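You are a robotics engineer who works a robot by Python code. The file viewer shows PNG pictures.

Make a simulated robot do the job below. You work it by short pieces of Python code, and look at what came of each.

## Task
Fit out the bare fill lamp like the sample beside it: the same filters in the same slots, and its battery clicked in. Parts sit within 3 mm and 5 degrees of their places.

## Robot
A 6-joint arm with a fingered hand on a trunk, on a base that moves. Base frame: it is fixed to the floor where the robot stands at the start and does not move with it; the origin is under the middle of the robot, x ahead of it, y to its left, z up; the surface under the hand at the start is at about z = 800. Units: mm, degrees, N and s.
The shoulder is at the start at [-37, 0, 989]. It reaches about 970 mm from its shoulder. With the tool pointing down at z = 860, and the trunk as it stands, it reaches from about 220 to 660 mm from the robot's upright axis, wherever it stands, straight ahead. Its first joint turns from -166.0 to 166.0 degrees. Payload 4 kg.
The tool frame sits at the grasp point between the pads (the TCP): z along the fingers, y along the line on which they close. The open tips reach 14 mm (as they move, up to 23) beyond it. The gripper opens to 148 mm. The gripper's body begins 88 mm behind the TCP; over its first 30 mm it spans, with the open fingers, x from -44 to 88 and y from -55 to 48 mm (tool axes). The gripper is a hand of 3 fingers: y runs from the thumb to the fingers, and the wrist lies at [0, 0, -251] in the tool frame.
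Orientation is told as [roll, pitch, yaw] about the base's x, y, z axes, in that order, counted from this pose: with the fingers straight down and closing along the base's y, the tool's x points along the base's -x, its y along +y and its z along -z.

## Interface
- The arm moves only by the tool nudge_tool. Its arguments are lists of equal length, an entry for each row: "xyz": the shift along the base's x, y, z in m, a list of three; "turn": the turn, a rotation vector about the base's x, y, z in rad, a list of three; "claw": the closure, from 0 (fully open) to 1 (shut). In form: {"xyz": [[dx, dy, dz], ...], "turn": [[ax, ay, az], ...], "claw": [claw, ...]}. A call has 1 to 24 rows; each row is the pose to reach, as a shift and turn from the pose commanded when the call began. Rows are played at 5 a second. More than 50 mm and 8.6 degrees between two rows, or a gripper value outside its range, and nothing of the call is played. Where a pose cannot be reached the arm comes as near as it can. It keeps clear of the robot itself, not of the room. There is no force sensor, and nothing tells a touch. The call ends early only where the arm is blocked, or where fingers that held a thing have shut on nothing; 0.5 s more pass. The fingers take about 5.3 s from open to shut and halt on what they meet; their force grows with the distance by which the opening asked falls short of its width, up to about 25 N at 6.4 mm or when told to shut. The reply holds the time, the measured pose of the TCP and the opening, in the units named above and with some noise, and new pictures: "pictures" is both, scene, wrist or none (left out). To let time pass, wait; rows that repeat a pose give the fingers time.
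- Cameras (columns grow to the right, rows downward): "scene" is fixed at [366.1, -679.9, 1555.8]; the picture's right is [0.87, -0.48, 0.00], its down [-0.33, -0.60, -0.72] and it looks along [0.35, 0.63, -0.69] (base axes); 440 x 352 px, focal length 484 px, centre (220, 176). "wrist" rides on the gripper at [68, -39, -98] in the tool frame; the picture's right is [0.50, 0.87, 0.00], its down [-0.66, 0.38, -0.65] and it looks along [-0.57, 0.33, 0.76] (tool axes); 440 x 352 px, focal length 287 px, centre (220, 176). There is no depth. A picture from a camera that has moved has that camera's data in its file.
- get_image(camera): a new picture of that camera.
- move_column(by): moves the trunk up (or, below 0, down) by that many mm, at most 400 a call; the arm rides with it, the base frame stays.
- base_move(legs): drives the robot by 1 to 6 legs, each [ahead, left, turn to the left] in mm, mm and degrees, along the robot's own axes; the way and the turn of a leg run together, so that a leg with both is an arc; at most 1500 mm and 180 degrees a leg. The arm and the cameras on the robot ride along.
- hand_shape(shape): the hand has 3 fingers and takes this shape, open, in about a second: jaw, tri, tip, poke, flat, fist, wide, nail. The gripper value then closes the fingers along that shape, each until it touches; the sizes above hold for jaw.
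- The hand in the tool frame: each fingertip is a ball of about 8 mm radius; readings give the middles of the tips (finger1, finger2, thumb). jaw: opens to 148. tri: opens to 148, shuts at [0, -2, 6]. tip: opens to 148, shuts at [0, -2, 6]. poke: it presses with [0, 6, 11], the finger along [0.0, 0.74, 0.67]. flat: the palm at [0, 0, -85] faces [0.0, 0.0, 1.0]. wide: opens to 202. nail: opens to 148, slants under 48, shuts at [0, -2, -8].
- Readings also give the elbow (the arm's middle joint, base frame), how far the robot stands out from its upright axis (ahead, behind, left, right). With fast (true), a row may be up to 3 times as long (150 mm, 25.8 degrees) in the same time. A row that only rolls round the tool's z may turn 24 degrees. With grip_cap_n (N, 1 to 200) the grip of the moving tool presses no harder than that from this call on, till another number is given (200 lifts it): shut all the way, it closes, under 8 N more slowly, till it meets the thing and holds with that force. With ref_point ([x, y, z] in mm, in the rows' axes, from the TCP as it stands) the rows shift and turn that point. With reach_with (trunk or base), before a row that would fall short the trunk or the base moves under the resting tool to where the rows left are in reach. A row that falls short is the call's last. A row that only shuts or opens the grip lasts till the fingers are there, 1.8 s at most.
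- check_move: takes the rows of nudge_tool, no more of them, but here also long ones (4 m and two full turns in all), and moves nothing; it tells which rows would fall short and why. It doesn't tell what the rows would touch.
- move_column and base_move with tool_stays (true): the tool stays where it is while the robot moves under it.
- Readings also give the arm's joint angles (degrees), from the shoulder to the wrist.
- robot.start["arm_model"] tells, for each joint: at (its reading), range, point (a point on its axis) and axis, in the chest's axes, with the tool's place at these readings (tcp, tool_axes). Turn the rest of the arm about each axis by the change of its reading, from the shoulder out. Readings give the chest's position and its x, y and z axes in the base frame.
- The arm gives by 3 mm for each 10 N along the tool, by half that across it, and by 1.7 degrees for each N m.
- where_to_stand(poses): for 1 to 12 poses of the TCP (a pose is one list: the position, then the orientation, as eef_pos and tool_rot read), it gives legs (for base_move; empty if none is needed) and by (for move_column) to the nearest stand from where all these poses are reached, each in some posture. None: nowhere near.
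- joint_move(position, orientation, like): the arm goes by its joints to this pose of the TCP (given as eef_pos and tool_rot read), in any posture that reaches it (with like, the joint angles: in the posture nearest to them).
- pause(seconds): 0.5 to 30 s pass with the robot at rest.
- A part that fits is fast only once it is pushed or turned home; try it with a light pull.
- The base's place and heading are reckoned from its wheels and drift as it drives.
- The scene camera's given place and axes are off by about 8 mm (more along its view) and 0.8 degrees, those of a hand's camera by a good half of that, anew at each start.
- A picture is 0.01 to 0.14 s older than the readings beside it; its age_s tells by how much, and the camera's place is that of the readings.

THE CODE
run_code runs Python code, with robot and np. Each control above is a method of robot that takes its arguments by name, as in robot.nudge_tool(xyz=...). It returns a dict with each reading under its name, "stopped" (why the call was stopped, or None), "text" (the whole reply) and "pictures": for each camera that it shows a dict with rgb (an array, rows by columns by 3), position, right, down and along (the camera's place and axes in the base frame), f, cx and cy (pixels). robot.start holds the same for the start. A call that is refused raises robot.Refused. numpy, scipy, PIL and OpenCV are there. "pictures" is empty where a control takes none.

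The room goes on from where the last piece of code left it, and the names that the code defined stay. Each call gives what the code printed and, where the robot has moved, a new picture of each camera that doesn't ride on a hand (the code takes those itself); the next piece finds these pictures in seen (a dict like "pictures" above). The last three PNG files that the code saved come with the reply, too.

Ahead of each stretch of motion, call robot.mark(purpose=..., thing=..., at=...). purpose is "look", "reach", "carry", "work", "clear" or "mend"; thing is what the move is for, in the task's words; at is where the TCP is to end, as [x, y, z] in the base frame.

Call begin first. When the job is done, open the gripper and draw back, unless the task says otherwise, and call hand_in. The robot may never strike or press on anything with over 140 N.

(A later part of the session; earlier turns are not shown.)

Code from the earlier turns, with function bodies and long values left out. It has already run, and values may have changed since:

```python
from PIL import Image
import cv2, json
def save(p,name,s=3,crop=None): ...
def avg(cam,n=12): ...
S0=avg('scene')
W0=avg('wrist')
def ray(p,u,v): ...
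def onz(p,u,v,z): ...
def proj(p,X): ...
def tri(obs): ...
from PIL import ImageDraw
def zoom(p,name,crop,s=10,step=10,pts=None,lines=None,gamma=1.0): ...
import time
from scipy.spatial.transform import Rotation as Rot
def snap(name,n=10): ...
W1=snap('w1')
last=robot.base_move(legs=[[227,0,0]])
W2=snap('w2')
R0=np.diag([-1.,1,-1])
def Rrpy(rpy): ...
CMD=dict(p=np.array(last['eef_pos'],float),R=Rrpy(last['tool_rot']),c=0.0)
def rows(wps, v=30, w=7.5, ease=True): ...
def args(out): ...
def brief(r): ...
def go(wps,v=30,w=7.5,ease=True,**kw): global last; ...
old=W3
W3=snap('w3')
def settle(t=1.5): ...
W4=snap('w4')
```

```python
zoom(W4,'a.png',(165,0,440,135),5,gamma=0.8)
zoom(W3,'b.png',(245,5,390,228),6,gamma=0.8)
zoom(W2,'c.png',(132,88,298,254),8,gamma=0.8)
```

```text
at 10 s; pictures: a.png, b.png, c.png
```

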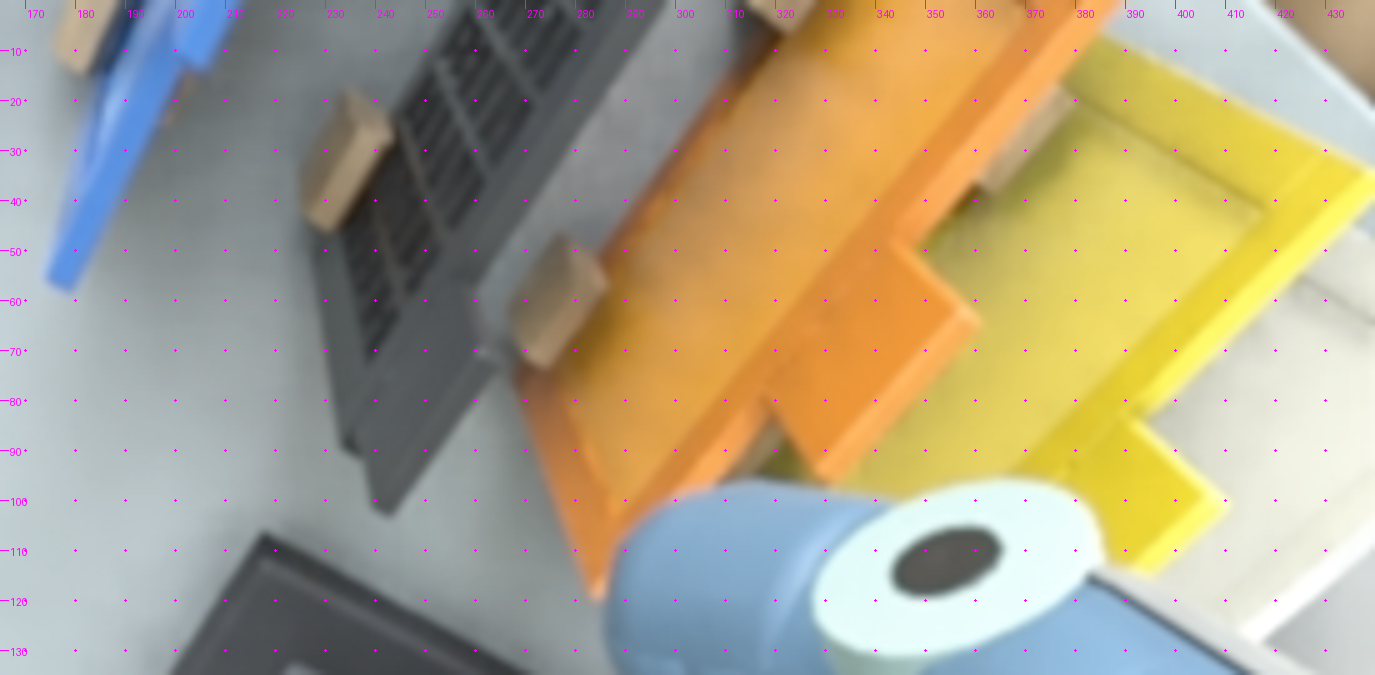

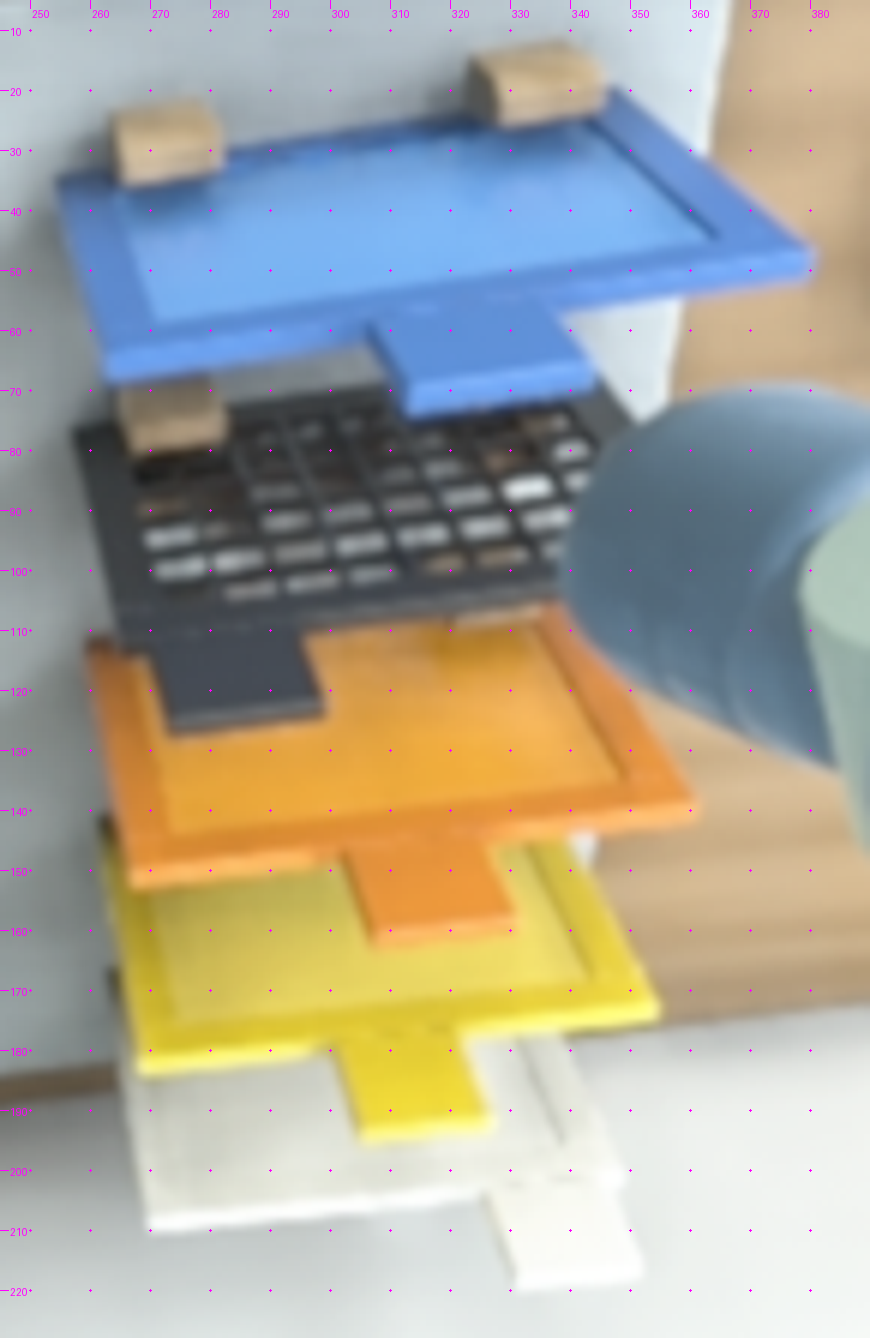

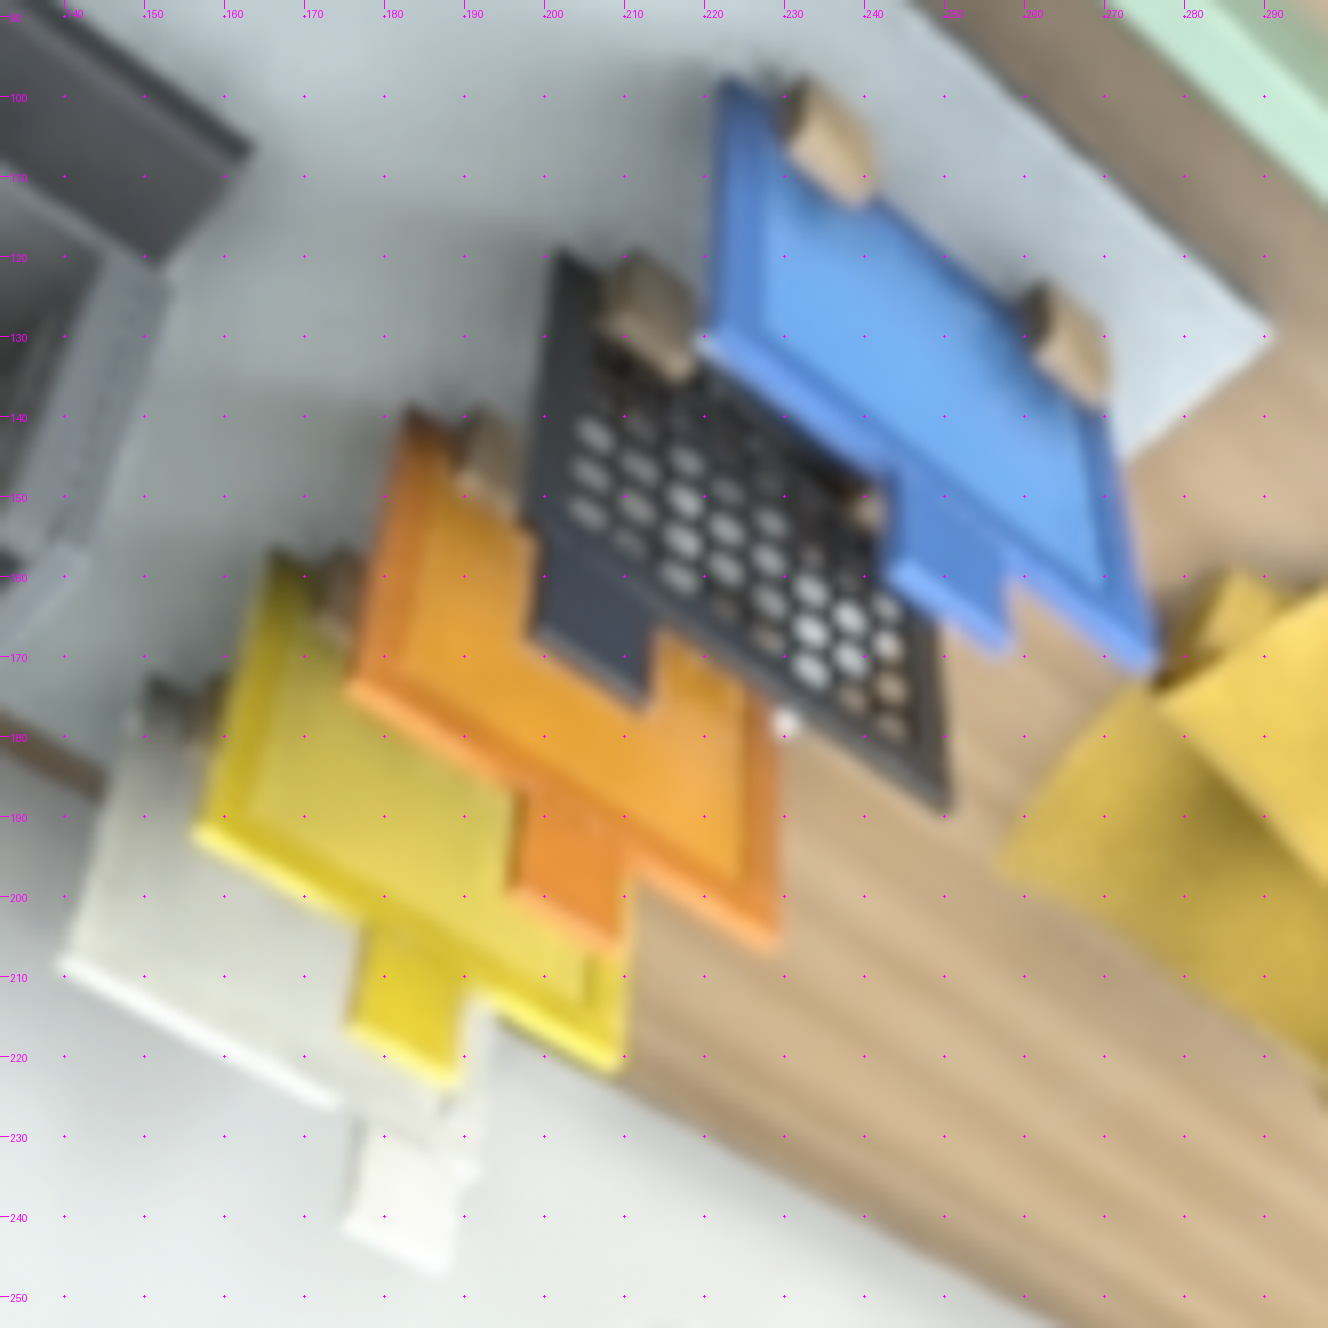

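```python
from scipy.optimize import least_squares
PAR={};PRI={}
def par(n,v,s=None):
    PAR[n]=float(v)
    if s is not None: PRI[n]=(float(v),s)
for i in range(3): par(f'wt{i}',0,4); par(f'wr{i}',0,0.5); par(f'st{i}',0,12); par(f'sr{i}',0,0.8)
par('wf',0,0.004);par('sf',0,0.004);par('wk',0,0.01);par('sk',0,0.01)
par('zm',815,30)
for n,v in dict(Lx=787,Ly=-196,Lyaw=-11,ba0=-54,ba1=66,bw=56,bh=10,d=32,w=53,z0=32,z1=118,z2=112,L=48,zf=38,wi=48,lw=44,lz1=115,db=10,dz=10,dz0=108,da=-1,W=94,H=78,t=4,tw=24,th=24,tb=31).items(): par(n,v,20)
PRI['da']=(-1,0.5)
FIL=dict(blue=(705,-24,0),black=(748,-32,-1),orange=(791,-40,0),yellow=(834,-49,0),white=(876,-58,1))
for n,(x,y,s) in FIL.items(): par(n+'x',x,20);par(n+'y',y,20);par(n+'yaw',-11,5);par(n+'tilt',0,2)
CAM={}
def addview(n,p,st=0.3,sr=0.08):
    CAM[n]=p
    if n[0]=='w':
        for i in range(3): par(f'{n}_t{i}',0,st); par(f'{n}_r{i}',0,sr)
def rv(v): return cv2.Rodrigues(np.radians(np.array(v,float)))[0]
def ortho(M):
    u,s,vt=np.linalg.svd(M); return u@vt
def cam(n,Q=None):
    Q=Q or PAR; p=CAM[n]; k=n[0]
    if 'M' not in p: p['M']=ortho(np.stack([p['right'],p['down'],p['along']],1))
    M=p['M']; c=p['position'].copy()
    if k=='w':
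        D=rv([Q[f'{n}_r{i}'] for i in range(3)]); M=D@M; c=c+[Q[f'{n}_t{i}'] for i in range(3)]
    c=c+M@[Q[f'{k}t{i}'] for i in range(3)]; M=M@rv([Q[f'{k}r{i}'] for i in range(3)])
    return dict(position=c,right=M[:,0],down=M[:,1],along=M[:,2],f=p['f']*(1+Q[k+'f']),cx=220.,cy=176.,k=Q[k+'k'],rgb=p['rgb'])
def proj(p,X):
    d=np.array(X,float)-p['position']; z=d@p['along']; x=d@p['right']/z; y=d@p['down']/z
    s=1+p.get('k',0)*(x*x+y*y)
    return np.stack([p['cx']+p['f']*x*s,p['cy']+p['f']*y*s],-1)
def ray(p,u,v):
    x=(u-p['cx'])/p['f'];y=(v-p['cy'])/p['f'];s=1+p.get('k',0)*(x*x+y*y)
    d=p['along']+p['right']*x/s+p['down']*y/s; return d/np.linalg.norm(d)
def pose(o,Q):
    if o in('L','S'): return rv([0,0,Q[o+'yaw']]),np.array([Q[o+'x'],Q[o+'y'],Q['zm']])
    return rv([0,0,Q[o+'yaw']])@rv([0,Q[o+'tilt'],0]),np.array([Q[o+'x'],Q[o+'y'],Q['zm']])
def world(o,e,Q=None):
    Q=Q or PAR; R,t=pose(o,Q); return t+R@np.array(eval(e,{},Q) if not isinstance(e,(tuple,list,np.ndarray)) else e,float)
addview('s0',S0);addview('w2',W2);addview('w3',W3);addview('w4',W4);addview('w0',W0,4,0.4)
OBS=[]
def ob(o,e,**kw):
    for v,uv in kw.items(): OBS.append((v,o,compile(e,e,'eval'),np.array(uv,float)))
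ob('L','ba0,bw,0',s0=(251.7,214),w0=(115.8,202.8),w2=(164,106.2),w3=(214.8,98.5),w4=(217.7,106))
ob('L','ba0,-bw,0',s0=(272.7,255),w0=(53.6,171.3),w2=(86,49),w3=(123.7,111.3),w4=(171.2,178))
ob('L','ba1,bw,0',w4=(309.3,155.7))
ob('L','ba1,bw,bh',w4=(310,161),w3=(227.7,180))
ob('L','0,w,z1',s0=(281.8,166.2),w0=(77,272.7),w2=(120,185),w3=(218.8,202),w4=(275.5,214.5))
ob('L','0,-w,z1',s0=(305.7,204.8),w0=(5.3,246.8),w2=(24,132),w3=(117.3,212))
ob('L','d,w,z1',s0=(297.3,162.5),w0=(68,281.7),w2=(106,200.3),w3=(223.3,223.5),w4=(308,229))
ob('L','d,-w,z1',s0=(322.3,200.3),w2=(12.8,153.5),w3=(128.3,233.2),w4=(236,285.5))
ob('L','-L,w,z2',w2=(143,157),w3=(211.7,162),w4=(225,186))
ob('L','-L,-w,z2',s0=(281.3,213.7),w2=(43.3,96.7),w3=(99.5,175),w4=(167,256))
ob('L','-L,w,z0',w2=(154,123),w3=(213.7,121.5),w4=(223.3,132.3))
ob('L','-L,-w,z0',s0=(278.5,239.3),w2=(73,68),w3=(120.7,133.7))
ob('L','d,w,z0',w4=(290.5,166.3))
ob('L','da,lw,lz1',w2=(111.5,178),w3=(206.3,201),w4=(264.2,220.5),w0=(70.7,269.3))
ob('L','da,-lw,lz1',w2=(38,137.5),w3=(128.7,209.3),w0=(15.5,249))
ob('L','da,3.5*db,dz0',w2=(107.7,170.5),w3=(199.8,196.3),w4=(258,218.3),w0=(68,263.4))
ob('L','da,-3.5*db,dz0',w2=(47.8,137.3),w3=(136.5,203.4),w0=(23,246.5))
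ob('L','da,-3.5*db,dz0-6*dz',w2=(68.8,111.5),w3=(146.3,169.8),w0=(40.5,217.8))
ob('blue','-t/2,-W/2,0',s0=(214,203),w2=(222.3,97),w3=(254,34.5))
ob('blue','t/2,-W/2,H',s0=(216.8,175.5),w2=(218.5,132),w3=(262.3,69.2),w4=(179,59))
ob('blue','-t/2,-W/2,H',w4=(173.6,56.3))
ob('blue','t/2,W/2,H',s0=(203.8,146.7),w2=(276,173),w3=(381,51))
ob('blue','t/2,-tw/2,H+th',w2=(242.5,160.5),w3=(312.5,75),w4=(206,15))
ob('black','-t/2,-W/2,0',s0=(234.2,198.3),w2=(201.7,118.3),w3=(256.7,76.3))
ob('black','t/2,W/2,H',s0=(223.8,143),w2=(250.7,190.3))
ob('black','-t/2,-W/2,H',w4=(233,89.5))
ob('black','t/2,-tb-tw/2,H+th',w2=(197.7,168.3),w3=(273,127.7),w4=(243.5,103.8))
ob('black','t/2,-tb+tw/2,H+th',s0=(234.5,154.2),w2=(212.7,177.3),w3=(299.5,124.3),w4=(266,71.5))
ob('orange','-t/2,-W/2,0',s0=(253.8,194),w2=(182.7,138.3),w3=(259.3,111.5),w4=(267,75))
ob('orange','t/2,-W/2,H',s0=(258.5,166.3),w2=(175,175),w3=(266.7,153.3))
ob('orange','t/2,W/2,H',s0=(242.8,138.3),w2=(228.8,207.3),w3=(361.7,141.7))
ob('orange','t/2,tw/2,H+th',s0=(249,139.8),w2=(209,208),w3=(331.3,160.5),w4=(361.7,64.5))
ob('orange','t/2,-tw/2,H+th',w2=(195,200.5),w3=(307,163.3))
ob('yellow','t/2,-W/2,H',s0=(279,161.7),w2=(155.7,193),w3=(268,184.3))
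ob('yellow','-t/2,-W/2,0',w2=(166,156.2),w3=(261.5,141))
ob('yellow','t/2,W/2,H',s0=(262,134.5),w2=(209.3,222.7),w3=(355.3,174.7))
ob('yellow','t/2,tw/2,H+th',s0=(269,135.7),w2=(189,225),w3=(327.7,193.3),w4=(411.3,101))
ob('white','t/2,-W/2,H',s0=(298.2,157.5),w2=(138.7,209),w3=(269.7,210.3))
ob('white','-t/2,-W/2,0',w2=(150.3,172.3),w3=(263,166.3))
ob('white','t/2,tb+tw/2,H+th',s0=(282.7,122.8),w2=(187.8,247.8),w3=(352.7,217.8))
ob('white','t/2,tb-tw/2,H+th',s0=(286.8,129.7),w2=(174.5,242),w3=(331.3,220.2))
def solve(resfn,free=None,loss='soft_l1'):
    names=free or list(PAR); x0=np.array([PAR[n] for n in names])
    pn=[n for n in names if n in PRI]
    def f(x):
        Q=dict(PAR); Q.update(zip(names,x))
        r=resfn(Q)
        r=np.sign(r)*np.sqrt(2*np.log1p(r*r/2)) if loss=='cauchy' else np.sign(r)*np.sqrt(2*(np.sqrt(1+r*r)-1))
        return np.concatenate([r,[(Q[n]-PRI[n][0])/PRI[n][1] for n in pn]])
    def jac(x):
        f0=f(x);J=np.empty((len(f0),len(x)))
        for i in range(len(x)):
            y=x.copy();y[i]+=1e-4;J[:,i]=(f(y)-f0)/1e-4
        return J
    s=least_squares(f,x0,jac=jac,x_scale='jac',max_nfev=25,ftol=1e-5)
    PAR.update(zip(names,s.x)); C=np.linalg.inv(s.jac.T@s.jac)
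    global SD; SD=dict(zip(names,np.sqrt(np.diag(C)))); return s
def ptres(Q,sig=0.5):
    cs={v:cam(v,Q) for v in set(o[0] for o in OBS)}
    return np.concatenate([(proj(cs[v],world(o,e,Q))-uv)/sig for v,o,e,uv in OBS])
s=solve(ptres)
def show(names=None): print('; '.join(f"{n}={PAR[n]:.{3 if n in('wf','sf','wk','sk') else 2}f}±{SD.get(n,0):.2f}" for n in (names or SD)))
show(); r=ptres(PAR,1).reshape(-1,2); print(np.sqrt((r**2).mean()))
for o,e in zip(OBS,r):
    if np.abs(e).max()>1: print(o[0],o[1],o[2].co_filename,e)
```

```text
wt0=1.91±1.06; wr0=-0.20±0.11; st0=3.25±5.35; sr0=0.58±0.23; wt1=0.16±2.67; wr1=0.21±0.24; st1=0.87±4.67; sr1=0.05±0.32; wt2=1.14±2.95; wr2=-0.17±0.27; st2=-9.98±6.83; sr2=0.32±0.30; wf=0.005±0.00; sf=-0.001±0.00; wk=-0.000±0.00; sk=-0.000±0.01; zm=819.62±4.37; Lx=796.74±0.86; Ly=-190.76±0.83; Lyaw=-11.53±0.36; ba0=-55.04±0.57; ba1=68.28±1.03; bw=56.98±0.45; bh=9.76±1.04; d=34.10±0.46; w=54.02±0.39; z0=37.96±0.70; z1=118.80±0.95; z2=111.14±0.94; L=45.97±0.49; zf=38.00±20.00; wi=48.00±20.00; lw=41.47±0.36; lz1=116.56±0.96; db=9.85±0.09; dz=9.31±0.12; dz0=109.05±0.92; da=-1.06±0.34; W=95.89±0.76; H=79.16±0.71; t=4.03±0.36; tw=23.59±0.30; th=23.29±0.36; tb=32.10±0.38; bluex=712.24±1.07; bluey=-13.76±0.97; blueyaw=-11.13±0.45; bluetilt=1.91±0.37; blackx=756.15±1.14; blacky=-22.35±0.99; blackyaw=-11.07±0.59; blacktilt=1.52±0.39; orangex=799.80±1.18; orangey=-31.69±1.06; orangeyaw=-11.29±0.52; orangetilt=1.62±0.43; yellowx=844.17±1.50; yellowy=-40.51±1.22; yellowyaw=-11.24±0.57; yellowtilt=1.25±0.60; whitex=888.53±1.90; whitey=-49.42±1.45; whiteyaw=-12.09±0.75; whitetilt=1.12±0.81; w2_t0=-0.01±0.29; w2_r0=0.02±0.07; w2_t1=0.11±0.29; w2_r1=0.07±0.07; w2_t2=-0.06±0.28; w2_r2=0.02±0.07; w3_t0=-0.07±0.27; w3_r0=-0.07±0.06; w3_t1=-0.15±0.27; w3_r1=0.03±0.06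; w3_t2=-0.10±0.26; w3_r2=-0.06±0.06; w4_t0=0.07±0.29; w4_r0=-0.05±0.07; w4_t1=0.04±0.29; w4_r1=-0.04±0.07; w4_t2=0.16±0.28; w4_r2=0.05±0.07; w0_t0=-0.71±2.49; w0_r0=-0.07±0.22; w0_t1=-1.11±2.81; w0_r1=0.01±0.28; w0_t2=0.36±2.52; w0_r2=-0.02±0.27
0.3601533933269207
w3 L -L,-w,z2 [ 1.6 -0.2]
w3 L -L,w,z0 [-1.   0.2]
w2 blue t/2,-W/2,H [ 1.3 -0.8]
w2 blue t/2,W/2,H [-1.  -0.3]
at 10 s; pictures: none, as the robot has not moved
```

```python
# nominal camera mount in tool frame
def Rtool(rpy): return Rrpy(rpy).as_matrix()@R0
for n,p in (('w1',W1),('w2',W2),('w3',W3),('w4',W4)):
    l=p['last'];Rt=Rtool(l['tool_rot']);M=ortho(np.stack([p['right'],p['down'],p['along']],1))
    with np.printoptions(precision=4): print(n,Rt.T@(p['position']-l['eef_pos']),(Rt.T@M).T.ravel())
def circle(c,X,r,n=40):
    d=X-c['position'];D=np.linalg.norm(d);d/=D;a=np.cross(d,c['down']);a/=np.linalg.norm(a);b=np.cross(d,a)
    t=np.linspace(0,2*np.pi,n,endpoint=False);rr=r/np.sqrt(1-(r/D)**2)
    return proj(c,X+rr*(np.outer(np.cos(t),a)+np.outer(np.sin(t),b)))
l=W2['last'];tips=np.array(l['fingertips'])@Rtool(l['tool_rot']).T+l['eef_pos']
def loop(P): return list(zip(P,np.roll(P,1,0)))
c=cam('w2');zoom(W2,'a.png',(0,0,440,352),3,step=20,lines=sum([loop(circle(c,X,8)) for X in tips],[]))
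c=cam('s0');zoom(W2['scene'],'b.png',(120,60,240,180),9,lines=sum([loop(circle(c,X,8)) for X in tips],[]))
l=W1['last'];tips=np.array(l['fingertips'])@Rtool(l['tool_rot']).T+l['eef_pos']
zoom(W1['scene'],'c.png',(0,110,120,230),9,lines=sum([loop(circle(c,X,8)) for X in tips],[]))
```

```text
w1 [ 68.1716 -41.2    -98.2812] [ 0.5008  0.8656  0.0009 -0.6541  0.3791 -0.6545 -0.5669  0.3272  0.756 ]
w2 [ 67.7 -40.6 -98. ] [ 0.4992  0.8665 -0.001  -0.6554  0.3769 -0.6545 -0.5668  0.3274  0.756 ]
w3 [ 69.3417 -38.9897 -99.9231] [ 0.5024  0.8646 -0.0025 -0.6544  0.3783 -0.6547 -0.5651  0.3305  0.7559]
w4 [ 67.0267 -39.2715 -97.3171] [ 0.5007  0.8656  0.0018 -0.6547  0.3801 -0.6534 -0.5662  0.326   0.757 ]
at 10 s; pictures: a.png, b.png, c.png
```

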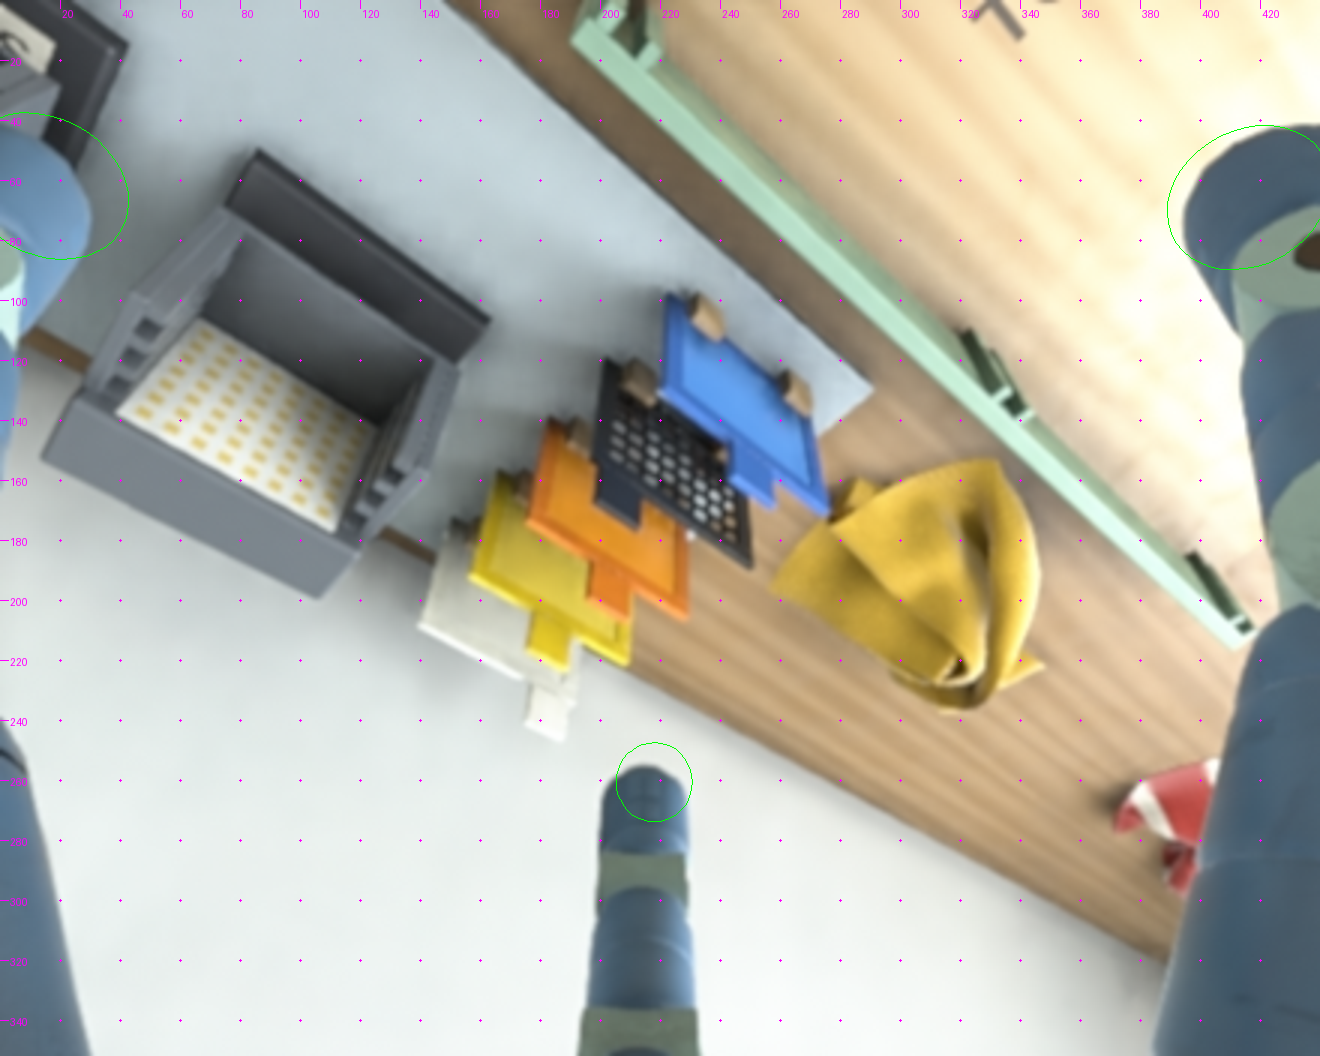

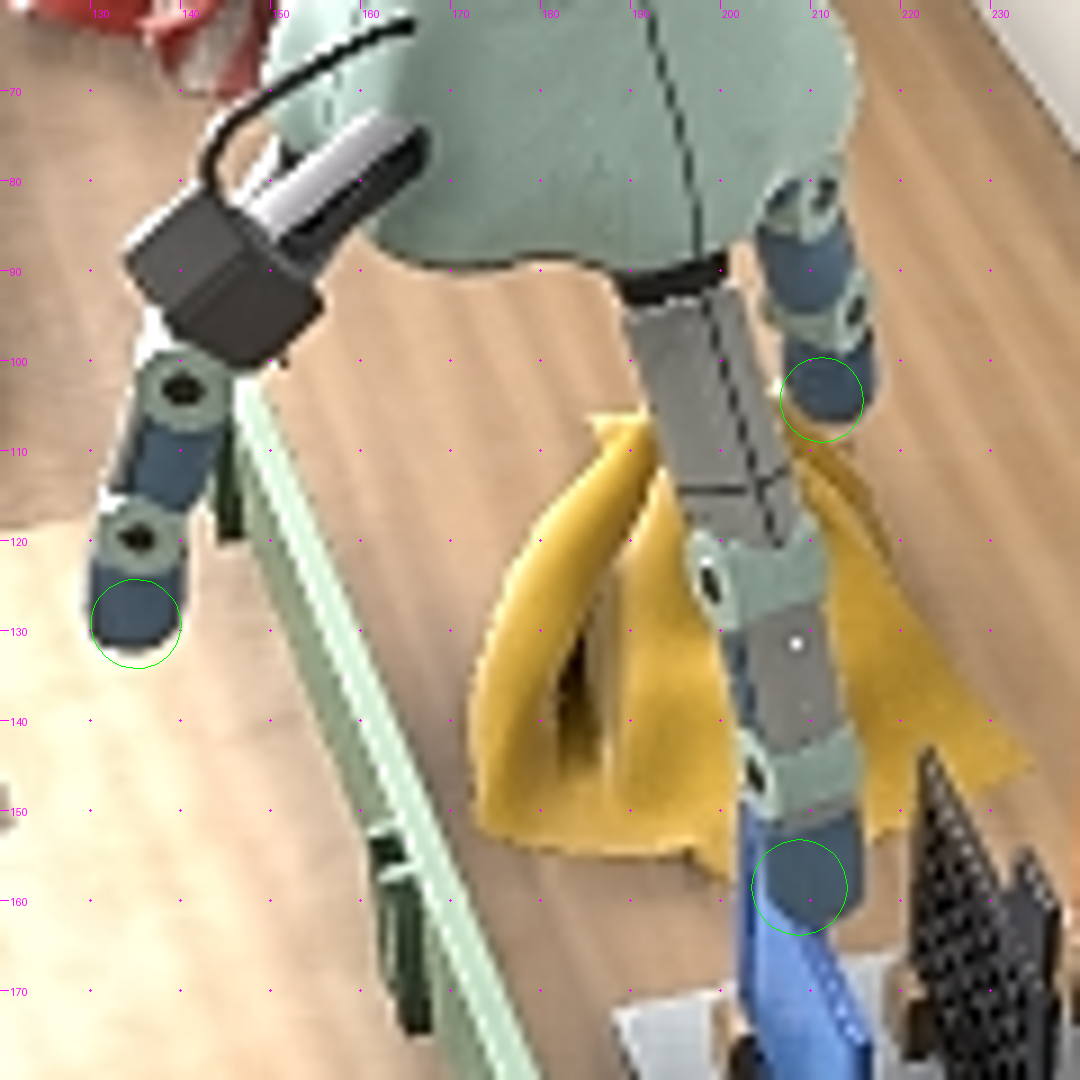

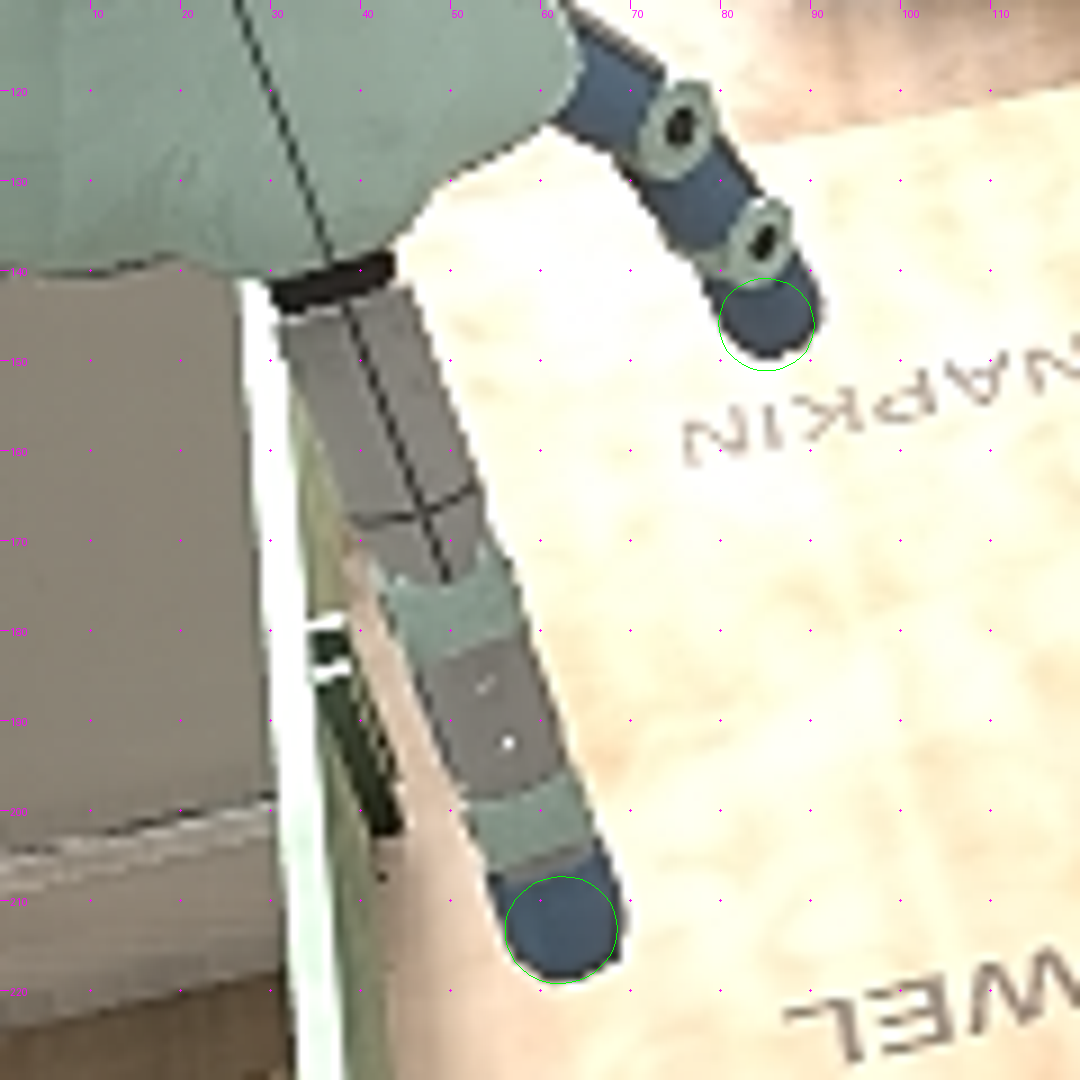

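```python
MT=ortho(np.array([[0.5,0.866,0],[-0.6547,0.378,-0.6546],[-0.5669,0.3273,0.756]]).T); CT=np.array([68.0,-39.25,-98.0])
def toolpose(p):
    M=ortho(np.stack([p['right'],p['down'],p['along']],1)); Rt=M@MT.T
    return Rt,p['position']-Rt@CT
def tp(p):
    Rt,t=toolpose(p); return np.round(t,2).tolist(),np.round(Rot.from_matrix(Rt@R0).as_euler('xyz',degrees=True),2).tolist()
for p in (W0,W1,W2,W3,W4): print(tp(p),p.get('last',{}).get('eef_pos'))
from scipy.ndimage import map_coordinates,gaussian_filter
def prof(p,uv,nrm,rng):
    if 'F' not in p: p['F']=np.stack([gaussian_filter(p['rgb'][...,k].astype(float),0.5) for k in range(3)],0)
    s=np.arange(-rng-1,rng+1.01,0.25); U=uv[:,None,:]+nrm[:,None,:]*s[None,:,None]
    I=np.stack([map_coordinates(p['F'][k],[U[...,1]-.5,U[...,0]-.5],order=3,mode='nearest') for k in range(3)],-1)
    G=np.linalg.norm(I[:,4:]-I[:,:-4],axis=-1); return s[2:-2],G
def findedge(p,uv,nrm,rng,thr=8,near=True):
    s,G=prof(p,uv,nrm,rng); off=np.full(len(uv),np.nan); mag=np.zeros(len(uv))
    for i,g in enumerate(G):
        k=np.where((g[1:-1]>g[:-2])&(g[1:-1]>=g[2:])&(g[1:-1]>thr))[0]+1
        if len(k)==0: continue
        k=k[np.argmax(g[k]*(np.exp(-0.5*(s[k]/(0.6*rng))**2) if near else 1))]
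        off[i]=s[k]+0.25*0.5*(g[k-1]-g[k+1])/(g[k-1]-2*g[k]+g[k+1]); mag[i]=g[k]
    return off,mag
TIPS=[]
TN=np.array([[70.8,40.9,6],[-70.8,40.9,6],[0,-81.8,6]])
def addtips(view,img,p,tips):
    Rt,t=toolpose(p); c=cam(view)
    for T in tips:
        X=t+Rt@T; X0=X+[0,0,3.5]*np.array(FIRST); P=circle(c,X0,8,48); m=proj(c,X0); n=P-m; n/=np.linalg.norm(n,axis=1)[:,None]
        dirn=proj(c,X0+Rt@[0,0,1])-m; dirn/=np.linalg.norm(dirn)
        k=(n@dirn>0.6)&(P[:,0]>3)&(P[:,0]<437)
        off,mag=findedge(img,P[k],n[k],5 if view[0]=='w' else 2,near=False); ok=~np.isnan(off)
        TIPS.append((view,X,(P[k]+n[k]*off[:,None])[ok]))
FIRST=1
addtips('w2',W2,W2,TN);addtips('s0',W2['scene'],W2,TN)
par('rtip',8.3,0.3)
def tipres(Q,sig=1.0):
    out=[]
    for v,X,P in TIPS:
        Q2=dict(Q)
        for i in range(3): Q2[f'{v}_t{i}']=0;Q2[f'{v}_r{i}']=0
        c=cam(v,Q2)
        out+=[(np.linalg.norm(np.cross(X-c['position'],ray(c,*q)))-Q['rtip'])/sig for q in P]
    return np.array(out)
for n in('wf','sf','wk','sk'): PAR[n]=0;PRI[n]=(0,0.001)
solve(lambda Q:np.concatenate([ptres(Q),tipres(Q)])); show(); print(tipres(PAR))
def rect(view,o,org,e1,e2,n1,n2,s=10,img=None):
    c=cam(view);R,t=pose(o,PAR)
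    A,B=np.meshgrid((np.arange(n1*s)+.5)/s,(np.arange(n2*s)+.5)/s)
    X=t+(np.array(org,float)+A[...,None]*np.array(e1)+B[...,None]*np.array(e2))@R.T
    U=proj(c,X).astype(np.float32)-0.5
    return cv2.remap(c['rgb'] if img is None else img['rgb'],U[...,0],U[...,1],cv2.INTER_CUBIC)
def ticks(a,x0,dx,y0,dy,s=10,step=5,stretch=True):
    a=a.astype(float)
    if stretch:
        lo,hi=np.percentile(a,0.5),np.percentile(a,85); a=np.clip((a-lo)/(hi-lo)*220,0,255)
    im=Image.fromarray(a.astype(np.uint8));d=ImageDraw.Draw(im)
    for i in range(a.shape[1]//s+1):
        if (x0+dx*i)%step==0: d.line([i*s,0,i*s,8],fill=(255,0,255)); d.text((i*s+2,8),str(x0+dx*i),fill=(255,0,255))
    for j in range(a.shape[0]//s+1):
        if (y0+dy*j)%step==0:
            d.text((8,j*s-4),str(y0+dy*j),fill=(255,0,255))
            for i in range(a.shape[1]//s+1):
                if (x0+dx*i)%step==0: d.ellipse([i*s-1,j*s-1,i*s+1,j*s+1],fill=(255,0,255))
    return np.array(im)
z2=PAR['z2']
Image.fromarray(np.vstack([np.hstack([ticks(rect(v,'L',[-55,b0,z2],[1,0,0],[0,-1,0],62,26),-55,1,b0,-1) for b0 in(60,-34)]) for v in('w2','w3','w4','s0')])).save('a.png')
Image.fromarray(np.hstack([ticks(rect(v,'L',[-55,b0,120],[1,0,0],[0,0,-1],62,90,8),-55,1,120,-1,8) for v,b0 in(('w3',-43),('w4',-43),('s0',43))])).save('b.png')
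```

```text
([395.2, -114.81, 1088.49], [0.05, 0.04, 0.05]) None
([394.53, -117.17, 1087.18], [-0.05, 0.08, 0.05]) [394.7, -115.2, 1086.9]
([619.78, -116.23, 1088.49], [0.05, 0.03, -0.05]) [619.5, -114.9, 1088.5]
([681.12, -92.68, 1045.54], [-0.07, 0.27, -50.14]) [681.6, -94.3, 1043.6]
([733.74, -64.84, 991.09], [-0.13, -0.07, -101.05]) [734.1, -64.0, 991.9]
wt0=2.10±0.38; wr0=-0.15±0.10; st0=-0.73±2.38; sr0=0.13±0.13; wt1=-4.34±0.47; wr1=0.21±0.12; st1=-2.26±1.78; sr1=0.27±0.16; wt2=7.74±0.67; wr2=-0.15±0.13; st2=-2.22±2.65; sr2=0.28±0.13; wf=0.001±0.00; sf=-0.000±0.00; wk=0.000±0.00; sk=-0.000±0.00; zm=813.32±1.13; Lx=796.08±0.62; Ly=-190.20±0.55; Lyaw=-11.55±0.18; ba0=-54.78±0.47; ba1=68.23±0.91; bw=56.84±0.28; bh=9.75±1.04; d=34.01±0.40; w=53.84±0.20; z0=38.04±0.66; z1=118.69±0.65; z2=111.10±0.70; L=45.81±0.42; zf=38.00±20.00; wi=48.00±20.00; lw=41.35±0.25; lz1=116.38±0.69; db=9.83±0.06; dz=9.28±0.11; dz0=108.89±0.68; da=-0.99±0.34; W=95.50±0.44; H=79.07±0.57; t=3.96±0.35; tw=23.43±0.25; th=23.27±0.33; tb=32.02±0.31; bluex=711.90±0.70; bluey=-13.87±0.48; blueyaw=-11.13±0.31; bluetilt=2.06±0.36; blackx=755.55±0.83; blacky=-22.38±0.56; blackyaw=-10.92±0.50; blacktilt=1.62±0.38; orangex=799.27±0.81; orangey=-31.76±0.57; orangeyaw=-11.30±0.42; orangetilt=1.60±0.42; yellowx=843.47±1.08; yellowy=-40.56±0.66; yellowyaw=-11.23±0.49; yellowtilt=1.23±0.60; whitex=887.74±1.42; whitey=-49.43±0.80; whiteyaw=-12.06±0.68; whitetilt=1.10±0.81; w2_t0=0.14±0.28; w2_r0=0.05±0.07; w2_t1=0.20±0.28; w2_r1=0.04±0.06; w2_t2=-0.13±0.27; w2_r2=0.03±0.06; w3_t0=-0.02±0.26; w3_r0=-0.09±0.06; w3_t1=-0.18±0.26; w3_r1=0.02±0.06; w3_t2=-0.15±0.26; w3_r2=-0.06±0.06; w4_t0=-0.14±0.28; w4_r0=-0.08±0.07; w4_t1=0.06±0.28; w4_r1=-0.01±0.07; w4_t2=0.28±0.27; w4_r2=0.02±0.07; w0_t0=-0.08±2.35; w0_r0=-0.04±0.22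; w0_t1=-0.78±2.72; w0_r1=-0.00±0.28; w0_t2=0.27±2.42; w0_r2=0.00±0.27; rtip=8.46±0.28
[ 0.5  0.5  0.4  0.3  0.3  0.4  0.4  0.3  0.2  0.2  0.2  0.1  0.5 -0.3
 -0.2 -0.1 -0.2 -0.2 -0.2 -0.2 -0.3 -0.3 -0.3 -0.3 -0.4 -0.5 -0.6 -0.6
 -0.  -0.1  0.1  0.1  0.2  0.3  0.   0.1  0.2  0.3  0.3 -0.2 -0.3 -0.3
 -0.1 -0.2 -0.4 -0.4 -0.1  0.1  0.  -0.1 -0.2 -0.1  0.4 -0.   0.1  0.
 -0.1 -0.2 -0.3 -0.4 -0.5 -0.6 -0.5 -0.3 -0.3 -0.4 -0.4  0.7  0.6  0.3
  0.3  1.   1.9  2.   0.5  0.7  0.2  0.  -0.1 -0.3  4.1]
at 10 s; pictures: a.png, b.png
```

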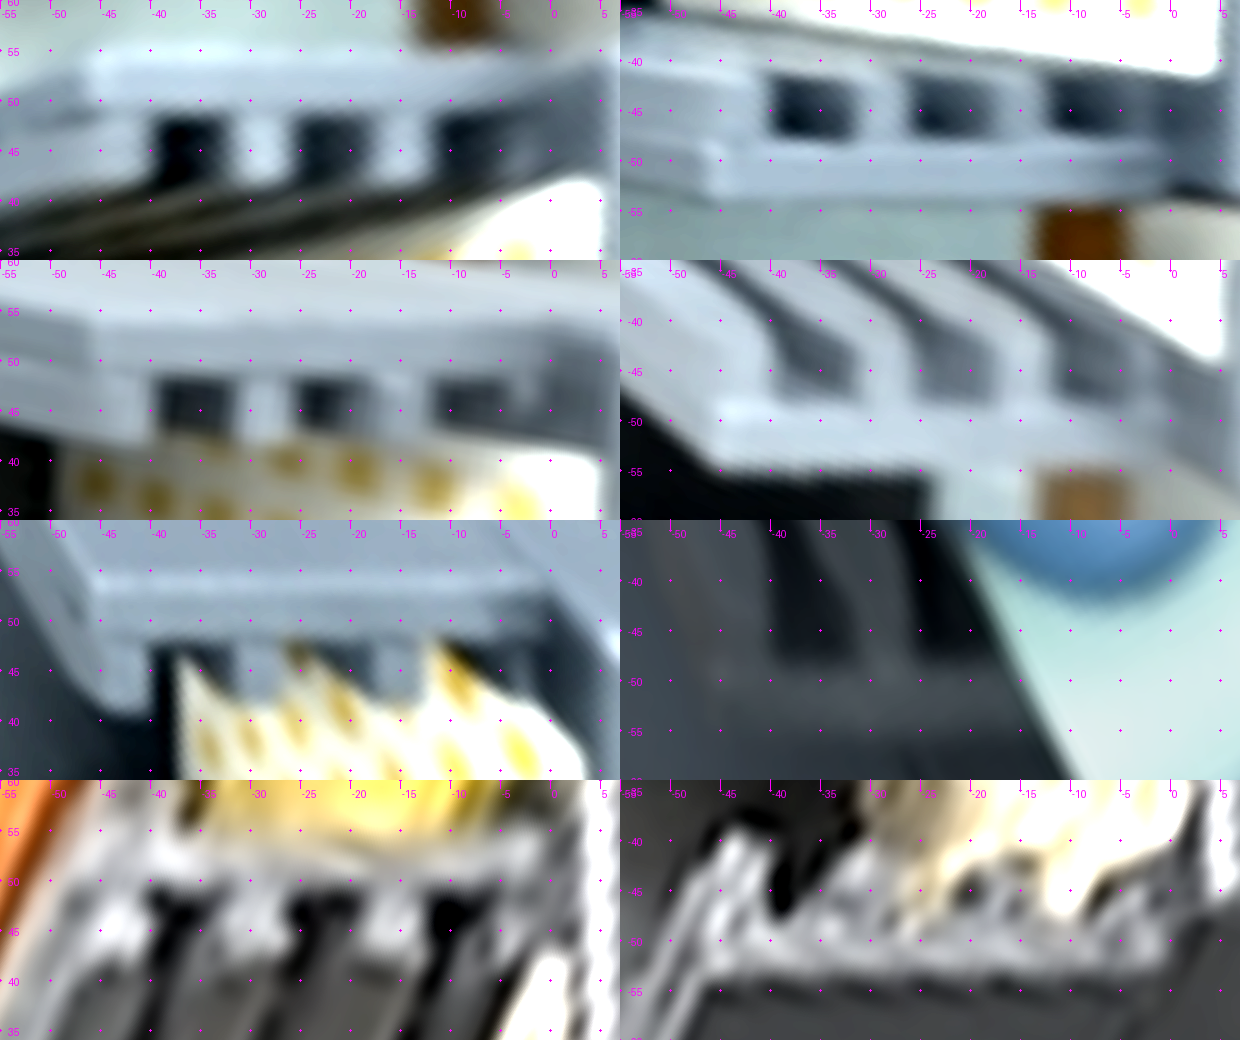

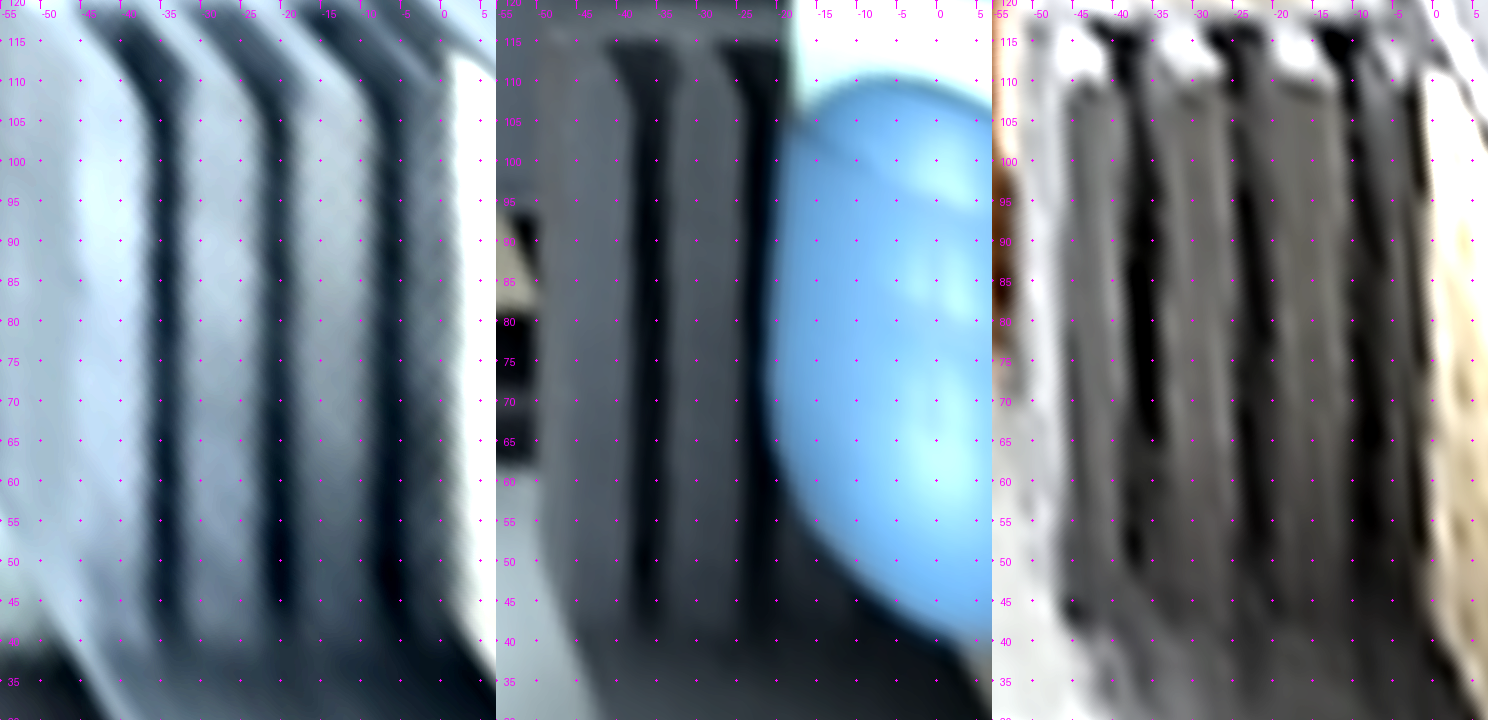

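```python
for v in('w2','w3','w4'):
    for i in range(3): PRI[f'{v}_t{i}']=(0,0.6); PRI[f'{v}_r{i}']=(0,0.12)
CMD['p']=CMD['p']+np.array([0.6,1.35,1.3])
A=rv([0,0,-11.4])[:,0];B=rv([0,0,-11.4])[:,1];Z=np.array([0,0,1.])
g=np.array([PAR['blackx'],PAR['blacky'],0])-32*B+3.7*A; print(g)
robot.mark(purpose='reach',thing='black grid filter',at=[float(g[0]),float(g[1]),912.])
go([(g*0.8+0.2*CMD['p']*[1,1,0]+Z*958,[0,0,-101.4],0.77),(g+Z*940,None,0.77)],v=7)
settle()
W5=snap('w5'); save(W5,'w.png',3); print(tp(W5))
zoom(W5['scene'],'a.png',(185,100,305,215),9)
```

```text
[752.9 -54.5   0. ]
{'stopped': None, 'clock': 12.0, 'eef_pos': [753.4, -53.7, 938.5], 'tool_rot': [0.0, -0.1, -101.5], 'opening': 34.8, 'fingertips': [[20.6, 12.4, 5.2], [-21.1, 13.8, 4.6], [0.3, -25.0, 5.7]], 'joint angles': [5.6, 33.9, 0.0, 92.7, 0.7, 46.8, 5.4], 'chest position': [175.8, -0.7, 1143.7]}
cmd [752.9 -54.5 940. ] [   0.     0.  -101.4] 0.77 rows 10
([751.2, -54.6, 940.58], [-0.09, -0.12, -101.44])
at 12 s; pictures: scene, w.png, a.png
```

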